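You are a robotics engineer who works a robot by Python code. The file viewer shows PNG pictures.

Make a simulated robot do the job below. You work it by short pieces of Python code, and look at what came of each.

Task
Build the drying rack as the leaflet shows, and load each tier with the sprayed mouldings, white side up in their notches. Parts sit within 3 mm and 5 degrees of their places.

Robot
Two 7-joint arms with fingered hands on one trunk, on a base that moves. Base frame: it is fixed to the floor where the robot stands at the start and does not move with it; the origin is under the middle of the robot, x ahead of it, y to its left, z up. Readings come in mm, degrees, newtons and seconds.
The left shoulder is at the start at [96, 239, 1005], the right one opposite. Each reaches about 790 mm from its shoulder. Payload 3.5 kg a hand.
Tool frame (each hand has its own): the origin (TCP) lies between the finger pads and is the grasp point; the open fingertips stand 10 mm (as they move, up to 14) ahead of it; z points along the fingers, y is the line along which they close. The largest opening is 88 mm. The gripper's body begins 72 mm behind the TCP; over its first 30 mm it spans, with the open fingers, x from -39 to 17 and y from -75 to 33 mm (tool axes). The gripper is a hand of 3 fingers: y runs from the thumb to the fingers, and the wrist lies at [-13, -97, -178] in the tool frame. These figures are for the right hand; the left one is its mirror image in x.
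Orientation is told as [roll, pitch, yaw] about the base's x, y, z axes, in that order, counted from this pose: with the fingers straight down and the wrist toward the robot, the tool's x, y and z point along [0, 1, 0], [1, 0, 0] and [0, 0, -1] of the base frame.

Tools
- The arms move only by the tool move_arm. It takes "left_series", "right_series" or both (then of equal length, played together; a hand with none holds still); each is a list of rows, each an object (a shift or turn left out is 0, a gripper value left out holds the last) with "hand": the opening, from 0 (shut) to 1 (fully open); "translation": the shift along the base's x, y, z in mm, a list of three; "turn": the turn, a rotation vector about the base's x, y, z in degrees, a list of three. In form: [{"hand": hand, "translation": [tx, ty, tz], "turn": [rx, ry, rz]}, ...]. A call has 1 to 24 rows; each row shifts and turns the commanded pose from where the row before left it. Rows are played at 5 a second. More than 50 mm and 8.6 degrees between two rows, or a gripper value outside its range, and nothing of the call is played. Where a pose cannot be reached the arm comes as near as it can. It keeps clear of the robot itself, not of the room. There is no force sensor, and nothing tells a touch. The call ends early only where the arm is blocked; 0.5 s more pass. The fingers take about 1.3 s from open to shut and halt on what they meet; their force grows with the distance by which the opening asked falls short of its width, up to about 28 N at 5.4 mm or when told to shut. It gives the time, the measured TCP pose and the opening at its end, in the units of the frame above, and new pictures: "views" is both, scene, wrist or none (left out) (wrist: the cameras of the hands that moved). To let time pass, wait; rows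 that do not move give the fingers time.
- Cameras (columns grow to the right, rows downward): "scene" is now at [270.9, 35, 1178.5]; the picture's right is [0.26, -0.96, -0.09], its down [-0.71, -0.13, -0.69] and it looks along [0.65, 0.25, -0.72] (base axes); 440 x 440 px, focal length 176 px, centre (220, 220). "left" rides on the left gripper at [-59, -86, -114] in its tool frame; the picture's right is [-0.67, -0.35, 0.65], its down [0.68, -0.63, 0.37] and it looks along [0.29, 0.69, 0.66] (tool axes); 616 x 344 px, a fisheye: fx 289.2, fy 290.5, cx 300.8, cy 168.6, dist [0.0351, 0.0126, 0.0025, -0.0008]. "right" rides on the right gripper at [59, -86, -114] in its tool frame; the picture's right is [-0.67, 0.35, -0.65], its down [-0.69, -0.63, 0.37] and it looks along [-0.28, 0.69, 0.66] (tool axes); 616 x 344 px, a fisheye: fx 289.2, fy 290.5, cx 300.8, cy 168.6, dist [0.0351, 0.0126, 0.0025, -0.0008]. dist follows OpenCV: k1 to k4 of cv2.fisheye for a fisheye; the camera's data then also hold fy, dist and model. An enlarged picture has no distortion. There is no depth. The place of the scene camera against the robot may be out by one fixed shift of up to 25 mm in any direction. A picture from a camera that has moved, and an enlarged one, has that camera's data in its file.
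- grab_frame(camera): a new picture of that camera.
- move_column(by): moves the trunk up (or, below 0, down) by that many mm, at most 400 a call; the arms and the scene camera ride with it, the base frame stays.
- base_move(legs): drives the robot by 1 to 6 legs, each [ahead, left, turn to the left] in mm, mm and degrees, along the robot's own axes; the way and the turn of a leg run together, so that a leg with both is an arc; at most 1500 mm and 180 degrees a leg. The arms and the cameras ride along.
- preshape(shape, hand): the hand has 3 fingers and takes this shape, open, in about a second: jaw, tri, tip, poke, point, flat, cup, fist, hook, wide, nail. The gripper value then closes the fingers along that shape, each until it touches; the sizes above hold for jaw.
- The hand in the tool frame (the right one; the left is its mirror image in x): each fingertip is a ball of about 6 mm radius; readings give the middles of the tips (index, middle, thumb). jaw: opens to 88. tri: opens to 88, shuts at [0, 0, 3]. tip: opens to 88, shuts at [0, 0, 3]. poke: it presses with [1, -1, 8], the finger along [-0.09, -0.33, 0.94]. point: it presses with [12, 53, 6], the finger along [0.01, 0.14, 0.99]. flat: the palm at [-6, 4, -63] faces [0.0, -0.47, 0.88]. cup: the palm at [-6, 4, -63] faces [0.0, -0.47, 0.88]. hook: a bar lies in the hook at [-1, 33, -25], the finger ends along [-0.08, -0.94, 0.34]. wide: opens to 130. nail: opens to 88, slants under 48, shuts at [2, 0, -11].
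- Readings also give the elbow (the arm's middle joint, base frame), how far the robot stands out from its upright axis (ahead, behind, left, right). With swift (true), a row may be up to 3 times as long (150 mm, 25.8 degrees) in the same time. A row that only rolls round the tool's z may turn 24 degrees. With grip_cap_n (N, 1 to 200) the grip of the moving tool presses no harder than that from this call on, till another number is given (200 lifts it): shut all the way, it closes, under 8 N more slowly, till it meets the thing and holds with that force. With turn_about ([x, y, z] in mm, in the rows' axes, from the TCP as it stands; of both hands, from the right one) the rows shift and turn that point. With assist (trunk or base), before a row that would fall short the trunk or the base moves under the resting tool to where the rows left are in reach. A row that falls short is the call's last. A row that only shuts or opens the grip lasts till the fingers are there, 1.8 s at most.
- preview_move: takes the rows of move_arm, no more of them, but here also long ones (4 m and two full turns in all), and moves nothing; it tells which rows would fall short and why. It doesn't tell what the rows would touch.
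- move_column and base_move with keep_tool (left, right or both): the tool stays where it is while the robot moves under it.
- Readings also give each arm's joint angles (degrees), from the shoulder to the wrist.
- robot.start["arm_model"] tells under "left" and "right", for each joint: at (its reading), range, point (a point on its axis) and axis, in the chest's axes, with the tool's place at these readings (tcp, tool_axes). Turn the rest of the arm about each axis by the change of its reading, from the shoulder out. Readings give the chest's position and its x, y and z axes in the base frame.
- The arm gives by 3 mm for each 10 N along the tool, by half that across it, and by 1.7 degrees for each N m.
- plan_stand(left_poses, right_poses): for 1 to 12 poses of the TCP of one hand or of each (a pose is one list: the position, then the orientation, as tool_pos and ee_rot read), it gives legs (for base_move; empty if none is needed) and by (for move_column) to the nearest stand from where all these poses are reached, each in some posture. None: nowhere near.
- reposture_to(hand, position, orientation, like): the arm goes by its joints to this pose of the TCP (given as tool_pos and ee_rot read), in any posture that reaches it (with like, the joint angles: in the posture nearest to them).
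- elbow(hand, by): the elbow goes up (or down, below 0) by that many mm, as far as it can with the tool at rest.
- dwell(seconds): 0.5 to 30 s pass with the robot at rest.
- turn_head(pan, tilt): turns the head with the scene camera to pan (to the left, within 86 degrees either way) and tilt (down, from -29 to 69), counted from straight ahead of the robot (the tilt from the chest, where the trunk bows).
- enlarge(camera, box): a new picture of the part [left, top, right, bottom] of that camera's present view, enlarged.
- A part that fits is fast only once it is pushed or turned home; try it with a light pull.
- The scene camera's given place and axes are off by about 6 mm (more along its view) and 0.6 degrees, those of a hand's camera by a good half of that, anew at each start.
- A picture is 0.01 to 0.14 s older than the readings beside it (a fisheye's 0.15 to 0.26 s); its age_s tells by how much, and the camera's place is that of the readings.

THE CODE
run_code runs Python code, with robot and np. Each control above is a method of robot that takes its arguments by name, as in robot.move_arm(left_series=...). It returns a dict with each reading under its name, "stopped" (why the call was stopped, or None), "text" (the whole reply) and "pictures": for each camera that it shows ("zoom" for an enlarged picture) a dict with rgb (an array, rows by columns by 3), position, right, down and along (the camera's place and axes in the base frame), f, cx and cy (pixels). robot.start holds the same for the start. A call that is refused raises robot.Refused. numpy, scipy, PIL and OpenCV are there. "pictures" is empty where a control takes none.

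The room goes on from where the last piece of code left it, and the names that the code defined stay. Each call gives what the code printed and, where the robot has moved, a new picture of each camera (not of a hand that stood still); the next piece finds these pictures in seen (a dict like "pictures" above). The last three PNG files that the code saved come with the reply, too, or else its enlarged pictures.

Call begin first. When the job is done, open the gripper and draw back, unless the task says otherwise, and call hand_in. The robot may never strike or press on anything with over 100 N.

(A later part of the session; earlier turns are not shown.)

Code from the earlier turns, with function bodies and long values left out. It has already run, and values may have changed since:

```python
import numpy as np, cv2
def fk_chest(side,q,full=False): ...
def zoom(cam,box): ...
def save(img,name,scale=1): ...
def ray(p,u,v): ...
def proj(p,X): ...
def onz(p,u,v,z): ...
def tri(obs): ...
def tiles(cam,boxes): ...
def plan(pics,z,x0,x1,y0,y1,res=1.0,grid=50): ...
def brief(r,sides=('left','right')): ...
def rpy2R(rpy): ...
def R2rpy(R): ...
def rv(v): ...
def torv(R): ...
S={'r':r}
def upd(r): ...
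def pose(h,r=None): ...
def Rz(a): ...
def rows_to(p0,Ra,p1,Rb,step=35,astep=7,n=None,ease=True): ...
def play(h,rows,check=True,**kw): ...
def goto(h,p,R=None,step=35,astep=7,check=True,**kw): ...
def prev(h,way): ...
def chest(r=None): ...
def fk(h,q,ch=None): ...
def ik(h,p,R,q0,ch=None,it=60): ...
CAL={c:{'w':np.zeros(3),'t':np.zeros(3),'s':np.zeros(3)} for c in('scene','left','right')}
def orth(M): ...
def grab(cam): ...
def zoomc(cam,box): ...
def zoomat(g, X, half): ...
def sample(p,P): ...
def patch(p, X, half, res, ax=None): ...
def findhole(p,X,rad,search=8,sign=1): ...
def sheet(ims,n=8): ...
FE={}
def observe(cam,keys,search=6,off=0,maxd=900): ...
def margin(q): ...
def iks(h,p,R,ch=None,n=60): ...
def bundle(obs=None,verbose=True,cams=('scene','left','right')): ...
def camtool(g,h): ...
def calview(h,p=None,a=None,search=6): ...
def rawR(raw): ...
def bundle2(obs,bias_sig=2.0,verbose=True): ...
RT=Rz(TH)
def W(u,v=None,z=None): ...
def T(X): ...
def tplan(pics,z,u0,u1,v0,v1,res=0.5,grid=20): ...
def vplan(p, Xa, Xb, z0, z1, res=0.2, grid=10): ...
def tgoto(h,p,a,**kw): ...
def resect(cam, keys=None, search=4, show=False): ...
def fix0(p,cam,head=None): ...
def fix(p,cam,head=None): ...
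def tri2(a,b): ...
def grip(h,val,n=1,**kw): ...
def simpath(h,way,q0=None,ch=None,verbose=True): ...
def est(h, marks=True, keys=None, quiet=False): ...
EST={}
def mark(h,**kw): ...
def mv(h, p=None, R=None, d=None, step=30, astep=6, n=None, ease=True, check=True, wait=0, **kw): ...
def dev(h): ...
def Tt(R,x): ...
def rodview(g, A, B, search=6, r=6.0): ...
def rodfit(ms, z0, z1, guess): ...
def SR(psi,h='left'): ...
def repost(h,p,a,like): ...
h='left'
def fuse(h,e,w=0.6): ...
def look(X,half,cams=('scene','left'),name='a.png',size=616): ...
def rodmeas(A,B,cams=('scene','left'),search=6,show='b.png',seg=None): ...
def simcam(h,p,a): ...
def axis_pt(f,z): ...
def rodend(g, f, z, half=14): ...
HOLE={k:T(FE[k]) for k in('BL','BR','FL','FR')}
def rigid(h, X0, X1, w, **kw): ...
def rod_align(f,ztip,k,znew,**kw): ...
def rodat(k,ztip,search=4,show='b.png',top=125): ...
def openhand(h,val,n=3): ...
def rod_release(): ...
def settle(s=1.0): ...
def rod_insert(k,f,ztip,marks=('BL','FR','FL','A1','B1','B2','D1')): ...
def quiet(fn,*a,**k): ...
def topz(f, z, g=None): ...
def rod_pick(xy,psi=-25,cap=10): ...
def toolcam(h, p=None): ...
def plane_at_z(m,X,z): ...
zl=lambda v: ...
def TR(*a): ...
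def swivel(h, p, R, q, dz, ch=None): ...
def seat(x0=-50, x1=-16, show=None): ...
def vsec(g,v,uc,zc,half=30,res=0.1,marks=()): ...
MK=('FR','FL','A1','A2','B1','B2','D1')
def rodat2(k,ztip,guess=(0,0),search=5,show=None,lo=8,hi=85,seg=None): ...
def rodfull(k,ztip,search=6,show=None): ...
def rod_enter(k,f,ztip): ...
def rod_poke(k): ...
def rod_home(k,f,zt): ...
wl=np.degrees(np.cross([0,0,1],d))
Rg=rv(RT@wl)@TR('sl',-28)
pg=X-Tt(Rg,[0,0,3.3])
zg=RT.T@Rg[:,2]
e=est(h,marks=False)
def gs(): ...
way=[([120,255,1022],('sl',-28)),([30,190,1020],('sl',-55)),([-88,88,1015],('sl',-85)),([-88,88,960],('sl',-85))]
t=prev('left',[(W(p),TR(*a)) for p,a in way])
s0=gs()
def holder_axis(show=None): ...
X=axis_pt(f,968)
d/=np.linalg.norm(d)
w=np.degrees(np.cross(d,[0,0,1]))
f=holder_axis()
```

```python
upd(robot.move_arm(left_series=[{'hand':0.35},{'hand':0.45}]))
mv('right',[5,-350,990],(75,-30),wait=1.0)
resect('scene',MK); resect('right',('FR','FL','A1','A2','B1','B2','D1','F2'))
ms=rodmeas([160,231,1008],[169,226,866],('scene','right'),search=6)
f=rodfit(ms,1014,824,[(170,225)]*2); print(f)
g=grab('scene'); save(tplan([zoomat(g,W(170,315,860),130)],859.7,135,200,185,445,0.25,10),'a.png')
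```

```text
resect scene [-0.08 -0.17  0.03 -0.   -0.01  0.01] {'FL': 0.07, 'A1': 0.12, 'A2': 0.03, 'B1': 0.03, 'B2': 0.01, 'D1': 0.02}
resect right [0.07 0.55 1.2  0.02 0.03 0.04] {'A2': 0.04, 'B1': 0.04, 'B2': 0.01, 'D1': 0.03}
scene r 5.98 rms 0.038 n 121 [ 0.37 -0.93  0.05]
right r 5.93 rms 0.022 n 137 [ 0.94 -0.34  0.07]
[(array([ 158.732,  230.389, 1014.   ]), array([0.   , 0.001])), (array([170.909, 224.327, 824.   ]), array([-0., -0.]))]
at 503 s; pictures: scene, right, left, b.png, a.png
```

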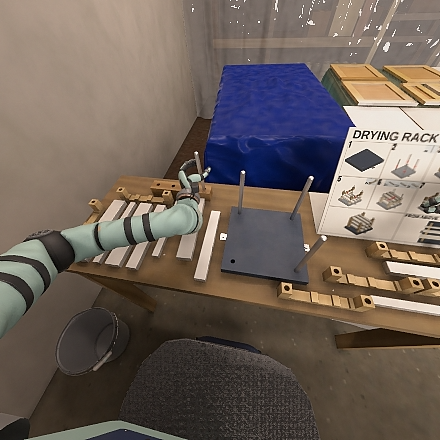

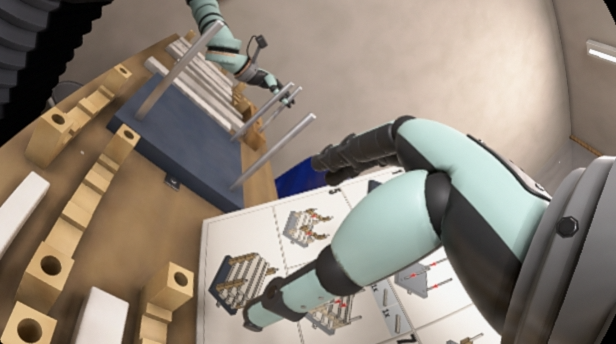

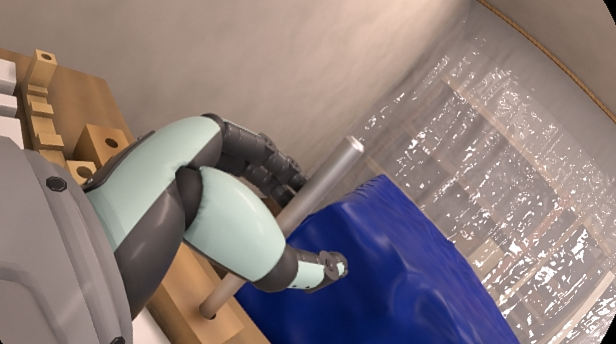

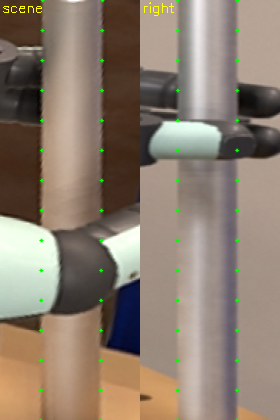

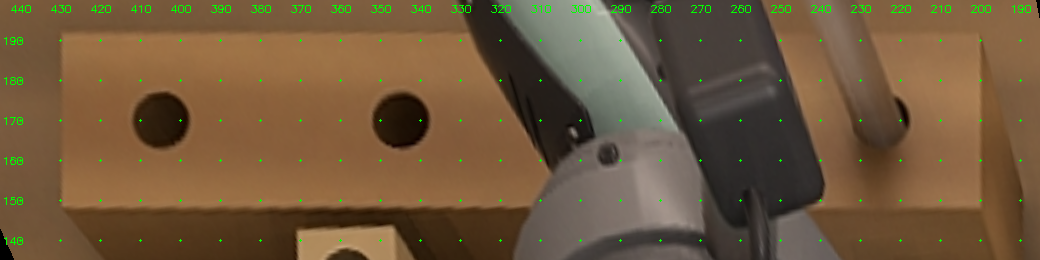

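```python
d=f[0][0]-f[1][0]; d/=np.linalg.norm(d); wl=np.degrees(np.cross([0,0,1],d))
Rg=rv(RT@wl)@TR('sl',-27); X=axis_pt(f,970); pg=X-Tt(Rg,[0,0,3.8])
fuse(h,est(h,marks=False),0.6)
mv(h,pg,Rg,step=5,wait=0.7); e=est(h,marks=False); print(e[1].T@(W(X)-e[0]),gs())
fuse(h,e,0.5)
upd(robot.move_arm(left_series=[{'hand':0.3},{'hand':0.22}])); mv(h,pg,Rg,n=2,ease=False,wait=0.7)
e=est(h,marks=False); print(e[1].T@(W(X)-e[0]),gs())
```

```text
est left cam [161.19 219.23 967.55] read [161.73 218.42 967.24] drot [-0.02 -0.11 -0.08]
est left cam [158.51 229.98 968.33] read [158.35 231.02 968.94] drot [ 0.05 -0.01 -0.1 ]
[-1.115  0.058  3.555] (39.6, [[-4.2, 25.0, 2.5], [9.0, 25.9, 3.0], [-0.6, -25.7, 1.8]], (-2.48, 0.1, 5.91, 0.012))
est left cam [158.21 230.86 969.6 ] read [158.8  230.65 969.84] drot [ 0.08  0.01 -0.1 ]
[-0.033 -0.203  3.525] (18.1, [[-4.6, 14.7, 3.2], [8.9, 15.8, 3.0], [-0.2, -16.3, 3.0]], (-2.18, 0.1, 5.91, 0.014))
at 508 s; pictures: scene, left, 1968_zoom.png, 1975_zoom.png
```

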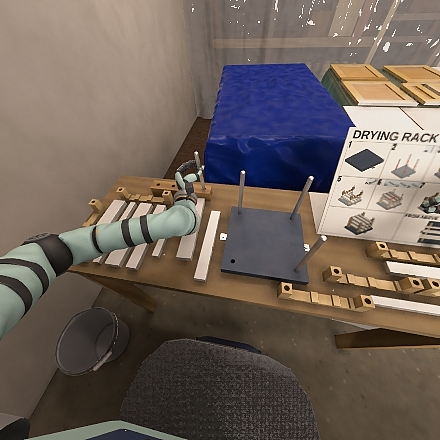

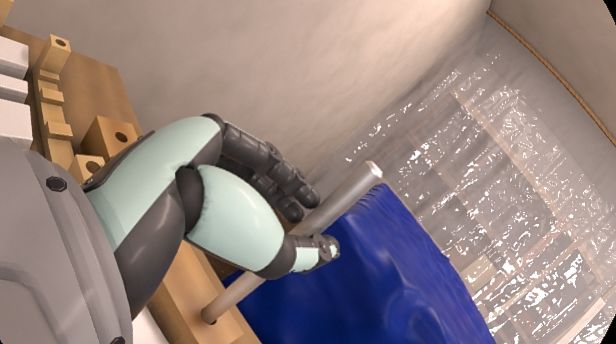

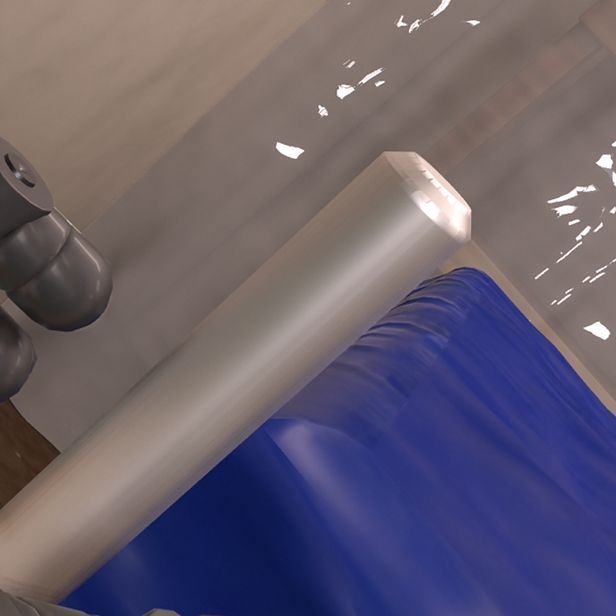

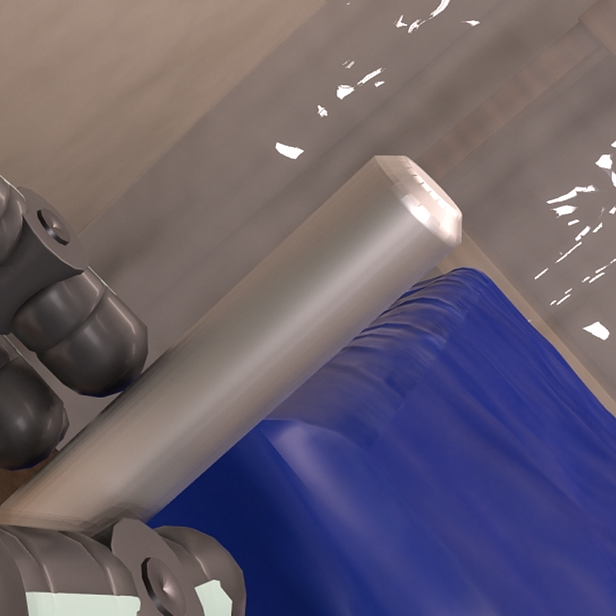

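```python
r=upd(robot.move_arm(left_series=[{'hand':0.0}],grip_cap_n=5)); settle(0.6); print(gs())
r=upd(robot.move_arm(left_series=[{'hand':0.0}],grip_cap_n=11)); settle(0.6); s0=gs(); print(s0)
assert -3.8<s0[2][0]<-0.6
rigid(h,axis_pt(f,842),[170,224.8,843],-wl,n=5,ease=False); s0=gs(); print(s0)
assert -3.8<s0[2][0]<-0.6
mv(h,d=[0,0,20],step=6,wait=0.5); s0=gs(); print(s0)
assert -3.8<s0[2][0]<-0.6
mv(h,d=[0,0,34],step=8,wait=0.5); s0=gs(); print(s0)
```

```text
(7.0, [[-5.1, 10.0, 3.4], [9.4, 11.2, 3.0], [0.2, -9.8, 3.5]], (-1.91, 0.2, 5.91, 0.013))
(6.4, [[-5.5, 9.5, 2.8], [9.3, 9.9, 2.3], [0.1, -10.2, 2.9]], (-1.94, 0.3, 5.92, 0.013))
(6.4, [[-5.5, 9.5, 2.8], [9.3, 9.9, 2.3], [0.1, -10.2, 2.9]], (-1.9, -0.3, 5.92, 0.013))
(6.4, [[-5.5, 9.5, 2.8], [9.3, 9.9, 2.3], [0.1, -10.2, 2.9]], (-1.92, -0.3, 5.92, 0.012))
(6.4, [[-5.5, 9.5, 2.8], [9.3, 9.9, 2.3], [0.1, -10.2, 2.9]], (-1.89, -0.4, 5.92, 0.013))
at 516 s; pictures: scene, left, 1988_zoom.png, 1993_zoom.png, 1998_zoom.png
```

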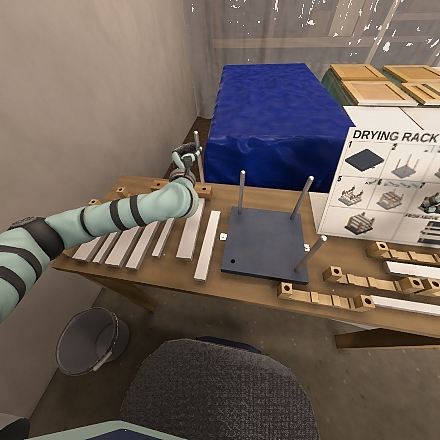

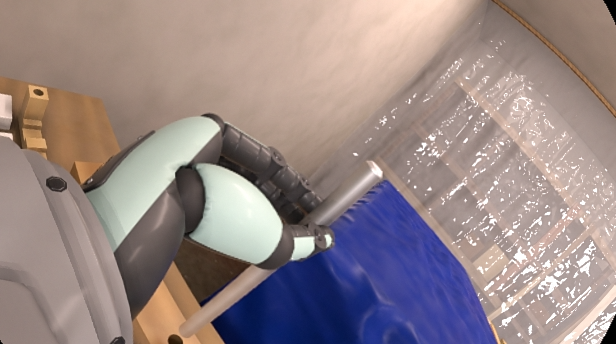

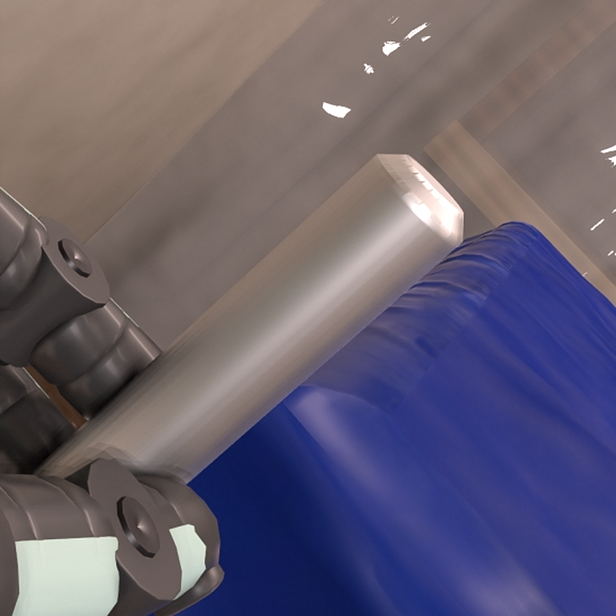

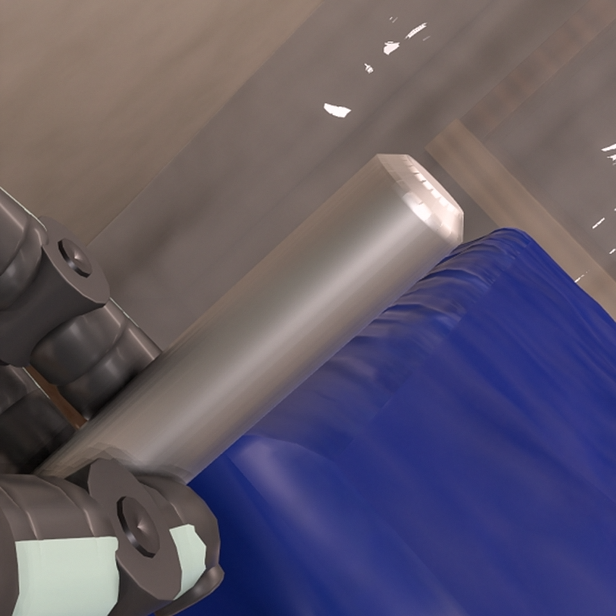

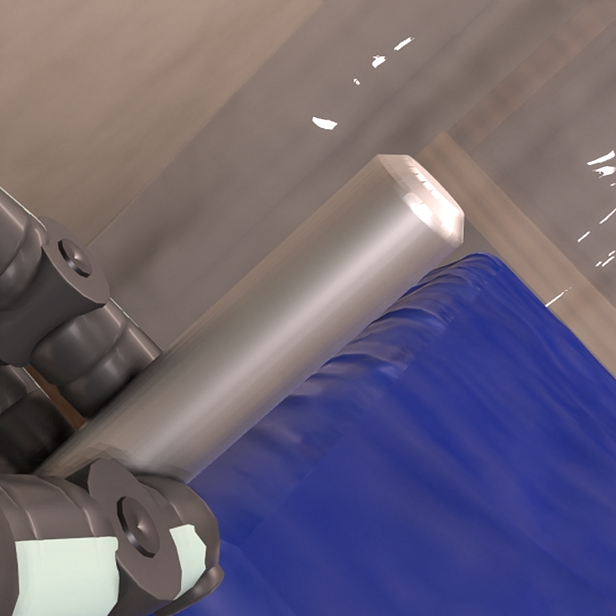

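```python
mv('right',[-55,-350,990],(68,-28))
way=[([120,255,1024],('sl',-28)),([30,190,1022],('sl',-55)),([-88,88,1018],('sl',-85))]
for p,a in way:
    mv(h,p,a,step=15,astep=4); s0=gs(); print(s0,S['r']['left_joint angles'])
upd(robot.turn_head(pan=0,tilt=52)); settle(0.6)
MK=('FR','FL','A1','A2','B1','B2','D1','F2'); resect('scene',MK); resect('right',MK)
f=rodfull('FL',872,search=9,show='b.png'); zt=topz(f,1062); print(zt)
look([-88,85,950],120,('scene','right'),'a.png',600)
```

```text
(6.4, [[-5.5, 9.5, 2.8], [9.3, 9.9, 2.3], [0.1, -10.2, 2.9]], (-1.79, -0.6, 5.95, 0.034)) [49.4, 53.1, -55.0, 118.4, 126.1, 92.6, -29.7]
(6.4, [[-5.5, 9.5, 2.8], [9.3, 9.9, 2.3], [0.1, -10.2, 2.9]], (-1.9, -0.2, 5.9, 0.011)) [44.2, 63.4, -58.7, 133.2, 130.8, 67.4, -15.7]
(6.4, [[-5.5, 9.5, 2.8], [9.3, 9.9, 2.3], [0.1, -10.2, 2.9]], (-1.83, -0.4, 5.88, 0.015)) [45.9, 61.1, -66.9, 141.0, 132.9, 45.0, -10.4]
resect scene [-0.1  -0.19  0.02 -0.01 -0.01  0.01] {'FL': 0.11, 'A1': 0.11, 'A2': 0.06, 'B1': 0.11, 'B2': 0.04, 'D1': 0.04, 'F2': 0.02}
resect right [0.82 1.57 0.22 0.   0.03 0.  ] {'A2': 0.03, 'B1': 0.05, 'B2': 0.03, 'D1': 0.01}
scene r 6.00 rms 0.034 n 152 [ 0.12 -0.99 -0.03]
right r 5.89 rms 0.026 n 153 [ 0.99 -0.14 -0.04]
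top off [ 2.1  -1.62] foot off [-4.63  2.98]
Traceback (most recent call last):
  File "code86", line 8, in <module>
    f=rodfull('FL',872,search=9,show='b.png'); zt=topz(f,1062); print(zt)
                                                  ~~~~^^^^^^^^
  File "code57", line 6, in topz
    im=sample(zz,X+ss[:,None,None]*d+ts[None,:,None]*n).mean(1)
       ~~~~~~^^^^^^^^^^^^^^^^^^^^^^^^^^^^^^^^^^^^^^^^^^
  File "code13", line 29, in sample
    sh=P.shape[:-1]; uv=proj(p,P.reshape(-1,3)).astype(np.float32)-0.5
                        ~~~~^^^^^^^^^^^^^^^^^^^
  File "code7", line 16, in proj
    X=np.atleast_2d(np.array(X,float))-np.array(p['position'])
                                                ~^^^^^^^^^^^^
TypeError: 'NoneType' object is not subscriptable
at 525 s; pictures: scene, right, left, b.png
```

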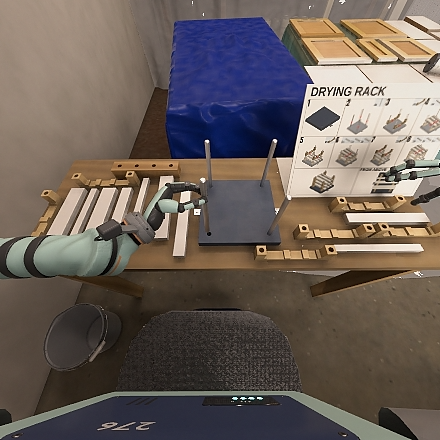

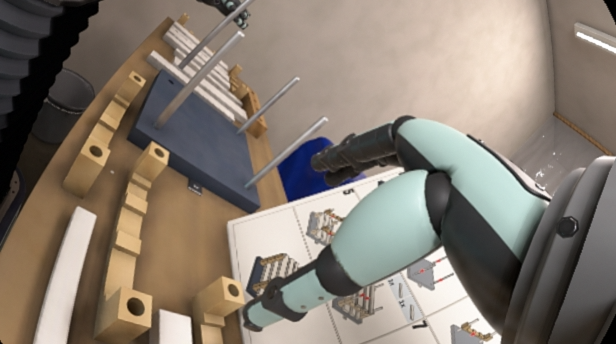

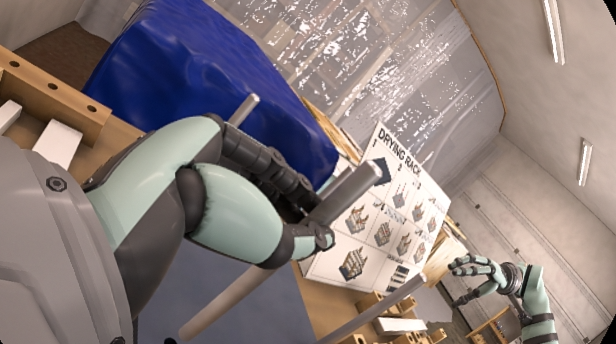

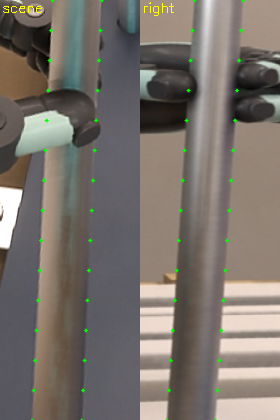

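```python
mv('right',[-55,-350,992],(68,-35),wait=0.8); resect('right',MK)
f=rodfull('FL',872,search=9); zt=topz(f,1062); print(zt)
assert 1057<zt<1067
rod_align(f,zt-190,'FL',849,step=8,astep=2,wait=0.5)
resect('scene',MK); resect('right',MK)
f,zt=rod_poke('FL')
look([-88,85,848],22,('scene','right'),'c.png',500)
```

```text
resect right [ 1.46 -0.18  0.2   0.02 -0.02 -0.07] {'A2': 0.01, 'B1': 0.06, 'B2': 0.05, 'D1': 0.02}
scene r 6.00 rms 0.037 n 163 [ 0.11 -0.99 -0.03]
right r 5.90 rms 0.033 n 156 [ 0.99 -0.14 -0.03]
top off [ 2.08 -1.99] foot off [-3.62  3.24]
1062.6
tip off [-3.6   3.23] tilt fix [-1.58 -1.72  0.  ]
resect scene [-0.06 -0.04  0.03 -0.01  0.    0.01] {'A1': 0.01, 'A2': 0.03, 'B1': 0.04, 'B2': 0.02, 'D1': 0.12, 'F2': 0.03}
resect right [ 1.47 -0.2   0.2   0.02 -0.03 -0.07] {'A2': 0.01, 'B1': 0.07, 'B2': 0.05, 'D1': 0.02}
foot [ 0.57 -0.38] top [-0.17 -0.38] 1039.5
scene r 5.95 rms 0.063 n 151 [ 0.22 -0.98  0.04]
right r 5.91 rms 0.021 n 152 [ 0.99 -0.14  0.04]
top off [-2.83  1.97] foot off [ 4.77 -4.77]
1033.6 (array([ 0.9, -0.6,  3.7]), array([-0.07, -0.13, -0.02])) (5.8, [[-4.8, 8.9, 2.6], [8.8, 9.8, 3.1], [-1.4, -10.6, 3.4]], (-2.04, -0.1, 5.9, 0.007))
at 531 s; pictures: scene, right, left, c.png
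```

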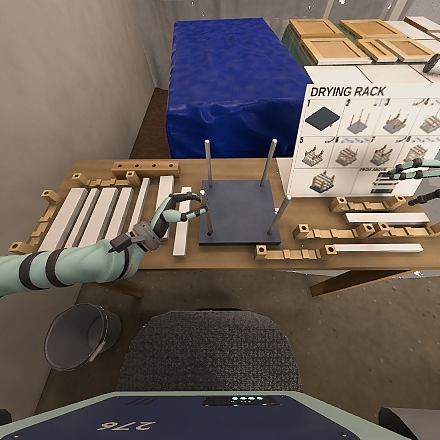

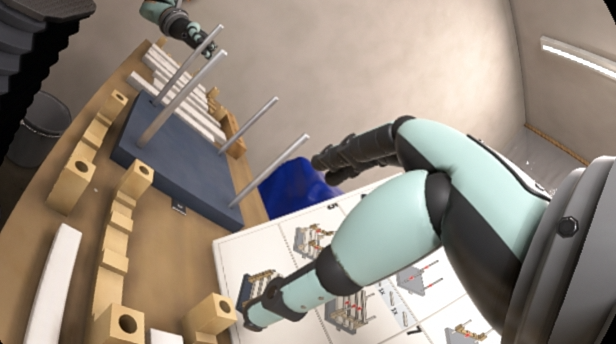

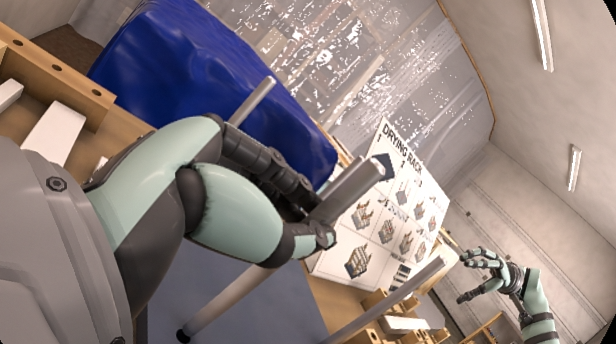

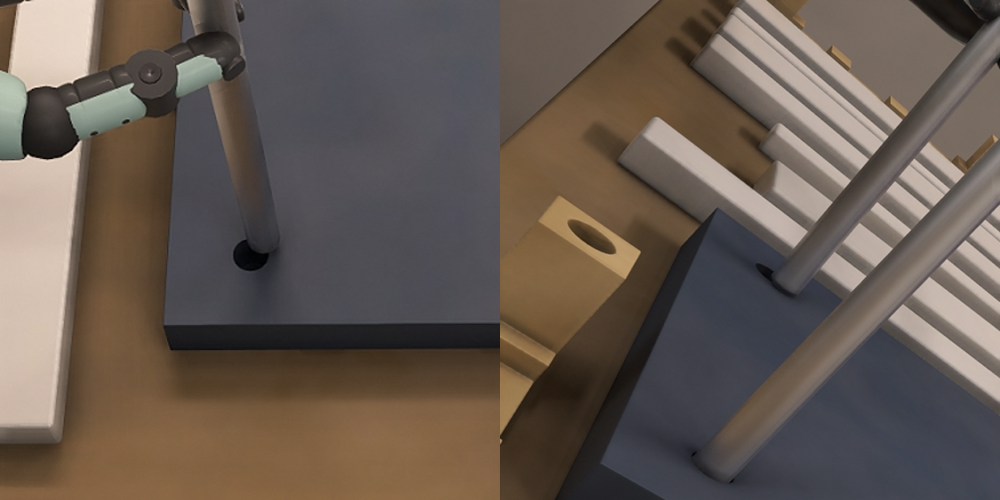

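```python
mv(h,d=[0,0,9],step=3,ease=False,wait=0.6)
f=rodfull('FL',848,search=10); zt=topz(f,1038); print(zt,gs())
rod_align(f,zt-190,'FL',848.5,n=3,ease=False,wait=0.5)
f,zt=rod_poke('FL')
look([-88,85,848],22,('scene','right'),'c.png',500)
```

```text
scene r 5.92 rms 0.069 n 154 [ 0.18 -0.98  0.02]
right r 5.89 rms 0.024 n 161 [ 0.99 -0.13  0.04]
top off [-2.36  1.49] foot off [ 5.89 -0.08]
1038.3999999999999 (5.9, [[-4.8, 8.9, 2.6], [8.8, 9.8, 3.1], [-0.2, -9.8, 3.1]], (-2.19, -1.2, 5.88, 0.014))
tip off [ 5.87 -0.08] tilt fix [ 0.47  2.49 -0.  ]
foot [ 1.62 -0.17] top [-0.85  0.08] 1038.0
scene r 5.88 rms 0.069 n 149 [ 0.22 -0.97  0.05]
right r 5.94 rms 0.030 n 160 [ 0.99 -0.13  0.08]
top off [-5.45  0.96] foot off [ 9.73 -4.76]
1033.5 (array([ 0.9, -1.5,  3.3]), array([-0.06, -0.17, -0.11])) (5.4, [[-5.1, 9.4, 3.4], [8.8, 9.8, 3.1], [-0.2, -9.8, 2.6]], (-2.18, -3.7, 5.98, 0.027))
at 537 s; pictures: scene, c.png
```

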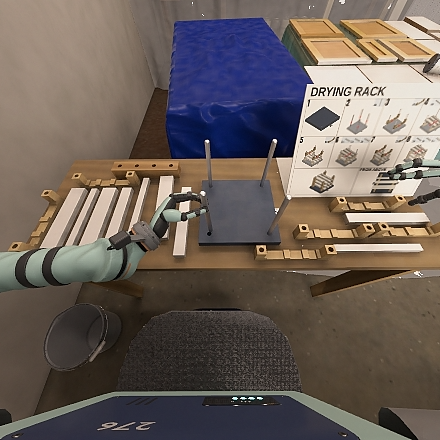

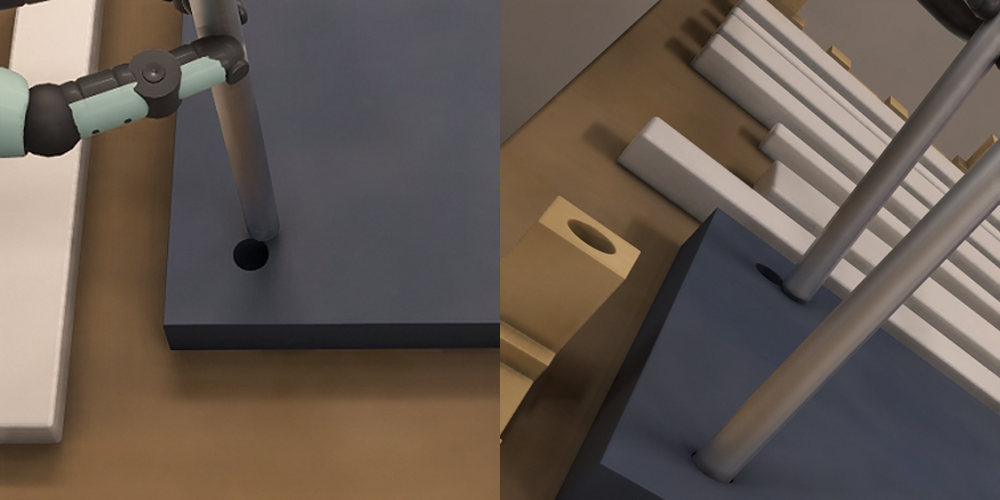

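```python
mv(h,d=[0,0,11],step=3,ease=False,wait=0.6)
resect('scene',MK); resect('right',MK)
f=rodfull('FL',850,search=12); zt=topz(f,1040); print(zt,gs())
fr=rodfull('FR',825)
g=grab('scene'); gr=grab('right')
ims=[]
for gg in(g,gr):
    z=zoomat(gg,FE['FL'],25); im,P=patch(z,FE['FL'],20,0.08); im=np.clip(im*1.8,0,255).astype(np.uint8); cv2.circle(im,(250,250),int(6.37/0.08),(0,255,0),1,cv2.LINE_AA); ims.append(im)
save(np.hstack(ims),'a.png')
```

```text
resect scene [-0.06 -0.02  0.05 -0.01  0.    0.01] {'FL': 0.06, 'A1': 0.02, 'A2': 0.03, 'B1': 0.03, 'B2': 0.03, 'D1': 0.12, 'F2': 0.06}
resect right [ 1.42 -0.2   0.28  0.03 -0.03 -0.08] {'A2': 0.01, 'B1': 0.07, 'B2': 0.05, 'D1': 0.03}
scene r 5.91 rms 0.072 n 156 [ 0.21 -0.98  0.04]
right r 5.93 rms 0.027 n 163 [ 0.99 -0.13  0.06]
top off [-3.81  1.76] foot off [ 7.22 -3.18]
1041.3999999999999 (5.4, [[-5.1, 9.4, 3.4], [9.8, 9.4, 2.7], [-0.2, -9.8, 2.6]], (-2.21, -2.9, 5.97, 0.022))
scene r 5.87 rms 0.059 n 154 [-0.53 -0.85  0.  ]
right r 5.94 rms 0.022 n 152 [ 0.98 -0.2  -0.  ]
top off [0.19 0.11] foot off [ 0.02 -0.3 ]
at 539 s; pictures: scene, left, a.png
```

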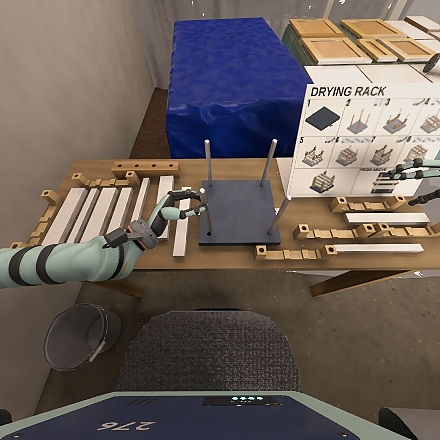

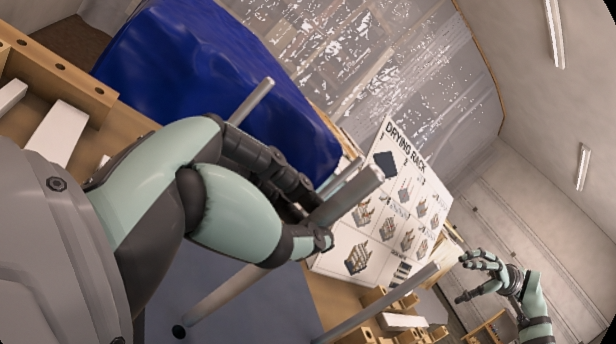

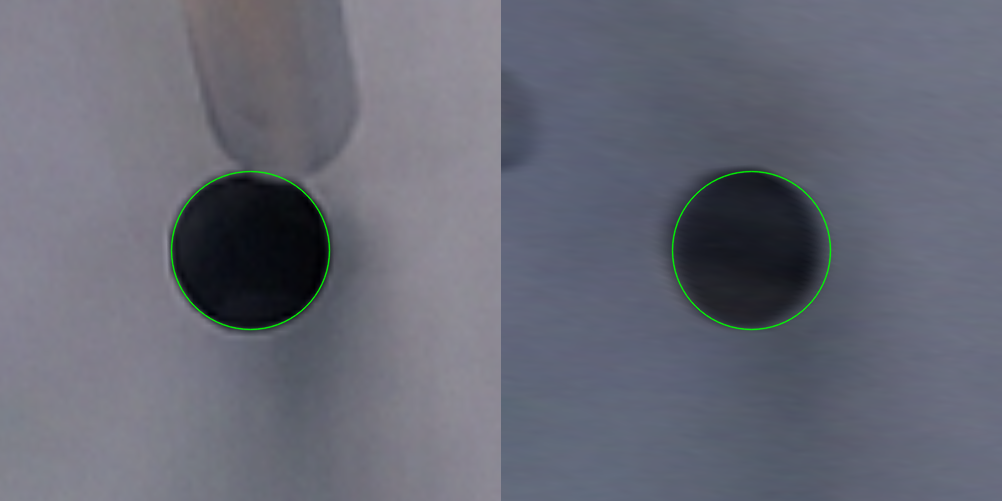

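```python
rod_align(f,zt-190,'FL',847,n=3,ease=False,wait=0.6)
def rstate(k):
    f=quiet(rodfull,k,846,search=9); zt=topz(f,1035); tip=axis_pt(f,zt-190); print('foot',(tip-HOLE[k])[:2].round(2),'z %.1f'%(zt-190),'top',(f[0][0]-HOLE[k])[:2].round(2),dev(h)[0],gs()[2]); return f,zt,tip
for it in range(6):
    f,zt,tip=rstate('FL'); c=(HOLE['FL']-tip)[:2]
    if np.linalg.norm(c)<0.45 and zt-190<846.2: break
    mv(h,d=[c[0],c[1],845.3-(zt-190)],n=2,ease=False,wait=0.6)
if np.linalg.norm(c)<0.45:
    mv(h,d=[0,0,-3.5],n=3,ease=False,wait=0.5); f,zt,tip=rstate('FL')
```

```text
tip off [ 7.14 -3.15] tilt fix [ 1.49  3.32 -0.  ]
foot [-1.54 -0.43] z 846.6 top [-0.08  0.08] [ 0.3 -0.5  1.1] (-2.21, -2.3, 5.96, 0.016)
foot [ 0.23 -0.16] z 845.8 top [1.84 0.32] [-0.2 -0.6  2. ] (-2.25, -2.2, 5.96, 0.026)
foot [ 0.39 -0.46] z 842.0 top [ 2.1  -0.02] [ 0.9 -0.1  1.4] (-2.28, -2.2, 5.97, 0.021)
at 543 s; pictures: scene, left, 2191_zoom.png, 2193_zoom.png, 2195_zoom.png
```

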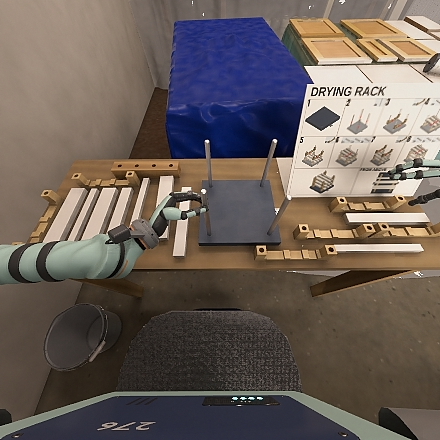

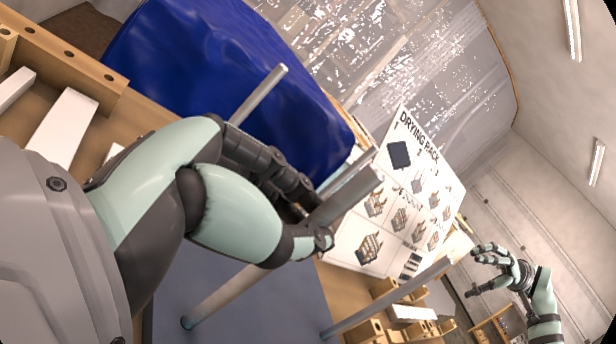

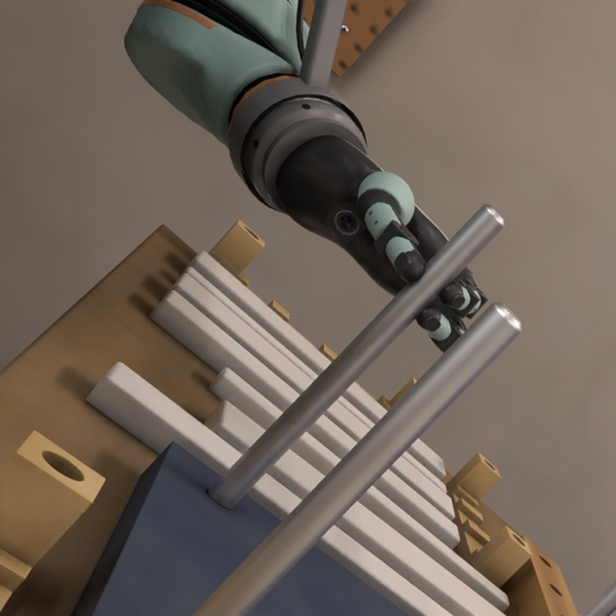

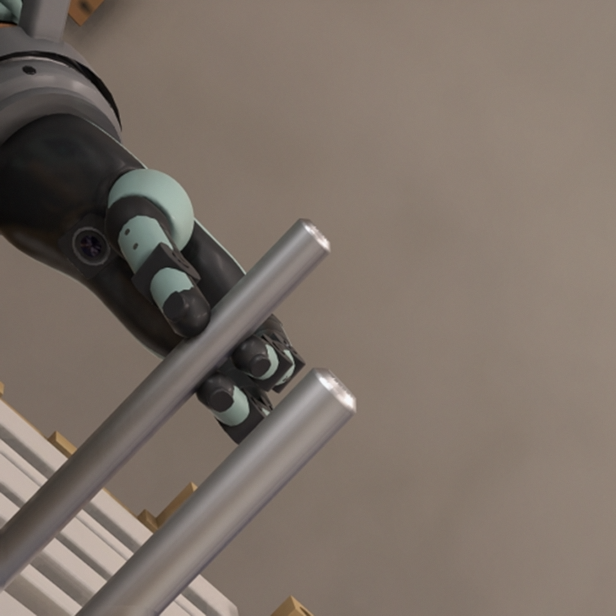

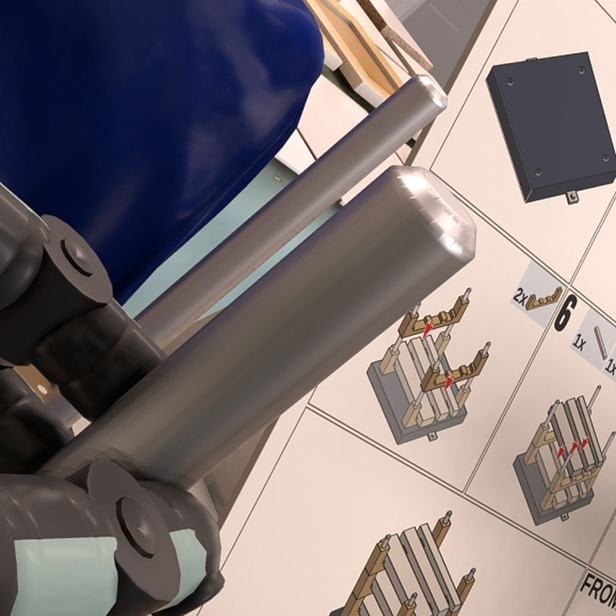

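```python
mv(h,d=[-0.5,0.2,-4],n=3,ease=False,wait=0.5); f,zt,tip=rstate('FL')
assert zt-190<840.5 and np.linalg.norm((tip-HOLE['FL'])[:2])<1.2
z=rod_home('FL',f,zt)
```

```text
foot [-0.27 -0.19] z 838.3 top [ 1.33 -0.71] [ 0.1 -1.4  2.1] (-2.26, -2.3, 5.97, 0.015)
mid 1020.5999999999999 [ 0.368 -0.014] (array([ 0.8, -0.7,  1. ]), array([ 0.22,  0.33, -0.09])) (5.9, [[-4.9, 8.9, 2.8], [9.6, 9.6, 3.2], [-0.2, -10.6, 3.3]], (-2.19, -2.8, 5.97, 0.012))
pushed 1014.1999999999999 [-1.1  0.1] (array([-1. , -1.1,  4.3]), array([-0.15, -0.1 , -0.16])) [[-4.9, 8.9, 2.8], [9.6, 9.6, 3.2], [-2.1, -9.9, 3.0]]
pulled 1014.0999999999999 [-0.8 -0. ] (array([ 1. , -1.5,  0.6]), array([ 0.03,  0.21, -0.08])) [[-4.9, 8.9, 2.8], [9.6, 9.6, 3.2], [3.3, -10.0, 2.9]]
at 552 s; pictures: scene, left, a.png
```

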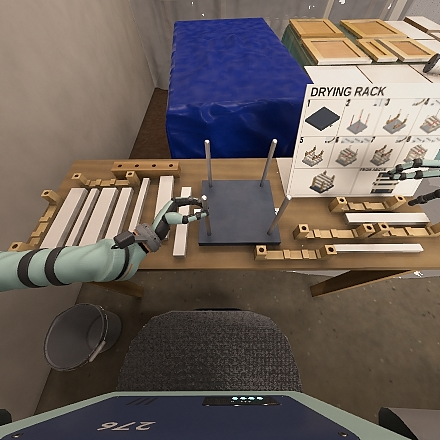

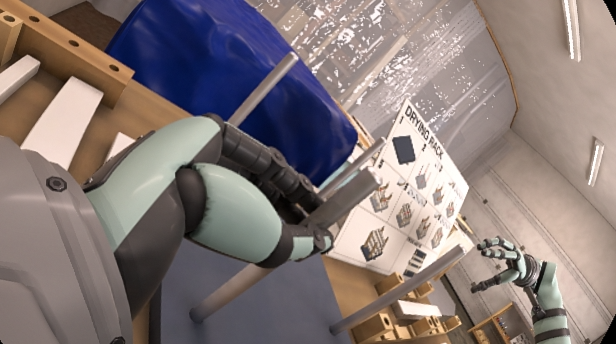

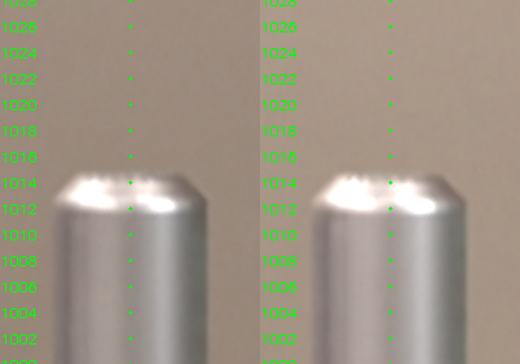

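```python
openhand('left',0.45)
z=RT.T@EST['left'][1][:,2]; z[2]=0
mv('left',d=-55*z,step=20); mv('left',[-10,220,1000],('sl',-60)); mv('left',[70,330,1170],('sl',-40))
upd(robot.turn_head(pan=0,tilt=45)); settle(0.7); resect('scene',MK); resect('right',MK)
for k in HOLE:
    f=quiet(rodfull,k,825,search=3); print(k,(f[0][0]-HOLE[k])[:2].round(2),topz(f,1014).round(1))
repost('left',[40,300,1190],(-40,),[80,85,-40,115,130,-90,35])
mv('left',[-20,120,1130],(-70,)); mv('right',[-150,-330,1100],(40,0))
upd(robot.turn_head(pan=22,tilt=18)); settle(0.8); brief(S['r'])
g=grab('scene'); z=zoomc('scene',[20,60,330,370])
def armpts(h,r=None):
    r=r or S['r']; t,R,pts,ax=fk(h,r[h+'_joint angles'],chest(r)); return pts+(np.array(r[h+'_tool_pos'])-t),ax,t,R
pts,ax,t,R=armpts('left'); p,R=pose('left')
im=cv2.resize(z['rgb'],(1100,1100),interpolation=cv2.INTER_CUBIC)
def ball(im,z,X,r,c,s=2.5):
    v=X-z['position']; a=np.cross(v,[0.1,0.2,1]); a/=np.linalg.norm(a); b=np.cross(v,a); b/=np.linalg.norm(b); an=np.linspace(0,2*np.pi,40)
    cv2.polylines(im,[(proj(z,X+r*(np.cos(an)[:,None]*a+np.sin(an)[:,None]*b))*s).astype(np.int32)],True,c,1,cv2.LINE_AA)
for s in(0,0.25,0.5,0.75,1): ball(im,z,pts[3]+(pts[5]-pts[3])*s,45,(255,0,0))
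ball(im,z,pts[6],45,(255,255,0)); ball(im,z,p+R@[13,-55,-122],42,(0,255,255))
cc=CAL['left']['Tp']-15*CAL['left']['TR'][:,2]; ball(im,z,p+R@cc,22,(0,255,0)); print(cc,R.T@(pts[6]-p),R.T@(pts[5]-p))
save(im,'a.png')
```

```text
resect scene [-0.09 -0.05  0.   -0.01 -0.    0.  ] {'A1': 0.02, 'A2': 0.01, 'B1': 0.02, 'B2': 0.02, 'D1': 0.03, 'F2': 0.01}
resect right [ 1.47 -0.17  0.26  0.02 -0.03 -0.08] {'A2': 0.01, 'B1': 0.07, 'B2': 0.06, 'D1': 0.02}
BL [0.3  0.17] 1014.0
BR [0.06 0.01] 1014.4
FL [-0.11  0.03] 1014.0
FR [0.16 0.18] 1014.5
like [ 90.  76. -43.  97. 130. -98.  37.] 0.0
t=564.0 stopped=None base=[198.3, 159.9, 8.2] chest=[215.1, 163.7, 1146.8]
 left pos=[674.3, 457.3, 1189.8] rot=[0.0, 0.1, -32.1] w=37.5 q=[90.8, 76.5, -44.1, 98.0, 131.2, -97.5, 37.2] elbow=[384.6, 661.0, 1226.6]
(array([0.4, 0.1, 0.5]), array([-0.08,  0.06, -0.09]))
t=571.1 stopped=None base=[198.3, 159.9, 8.2] chest=[216.7, 164.3, 1143.2]
 left pos=[639.5, 269.9, 1128.9] rot=[-0.2, -0.1, -62.1] w=37.5 q=[91.0, 54.6, -45.8, 107.1, 126.3, -91.0, 32.1] elbow=[478.1, 595.0, 1191.9]
 right pos=[572.5, -194.1, 1101.2] rot=[0.1, -0.2, 48.0] w=87.8 q=[-20.9, 81.0, 61.8, 120.4, 145.8, -103.6, 17.3] elbow=[293.8, -371.6, 1124.7]
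[ -62.758  -95.643 -123.49 ] [  11.941  -63.745 -133.924] [  11.735  -96.872 -177.828]
at 571 s; pictures: scene, right, left, a.png
```

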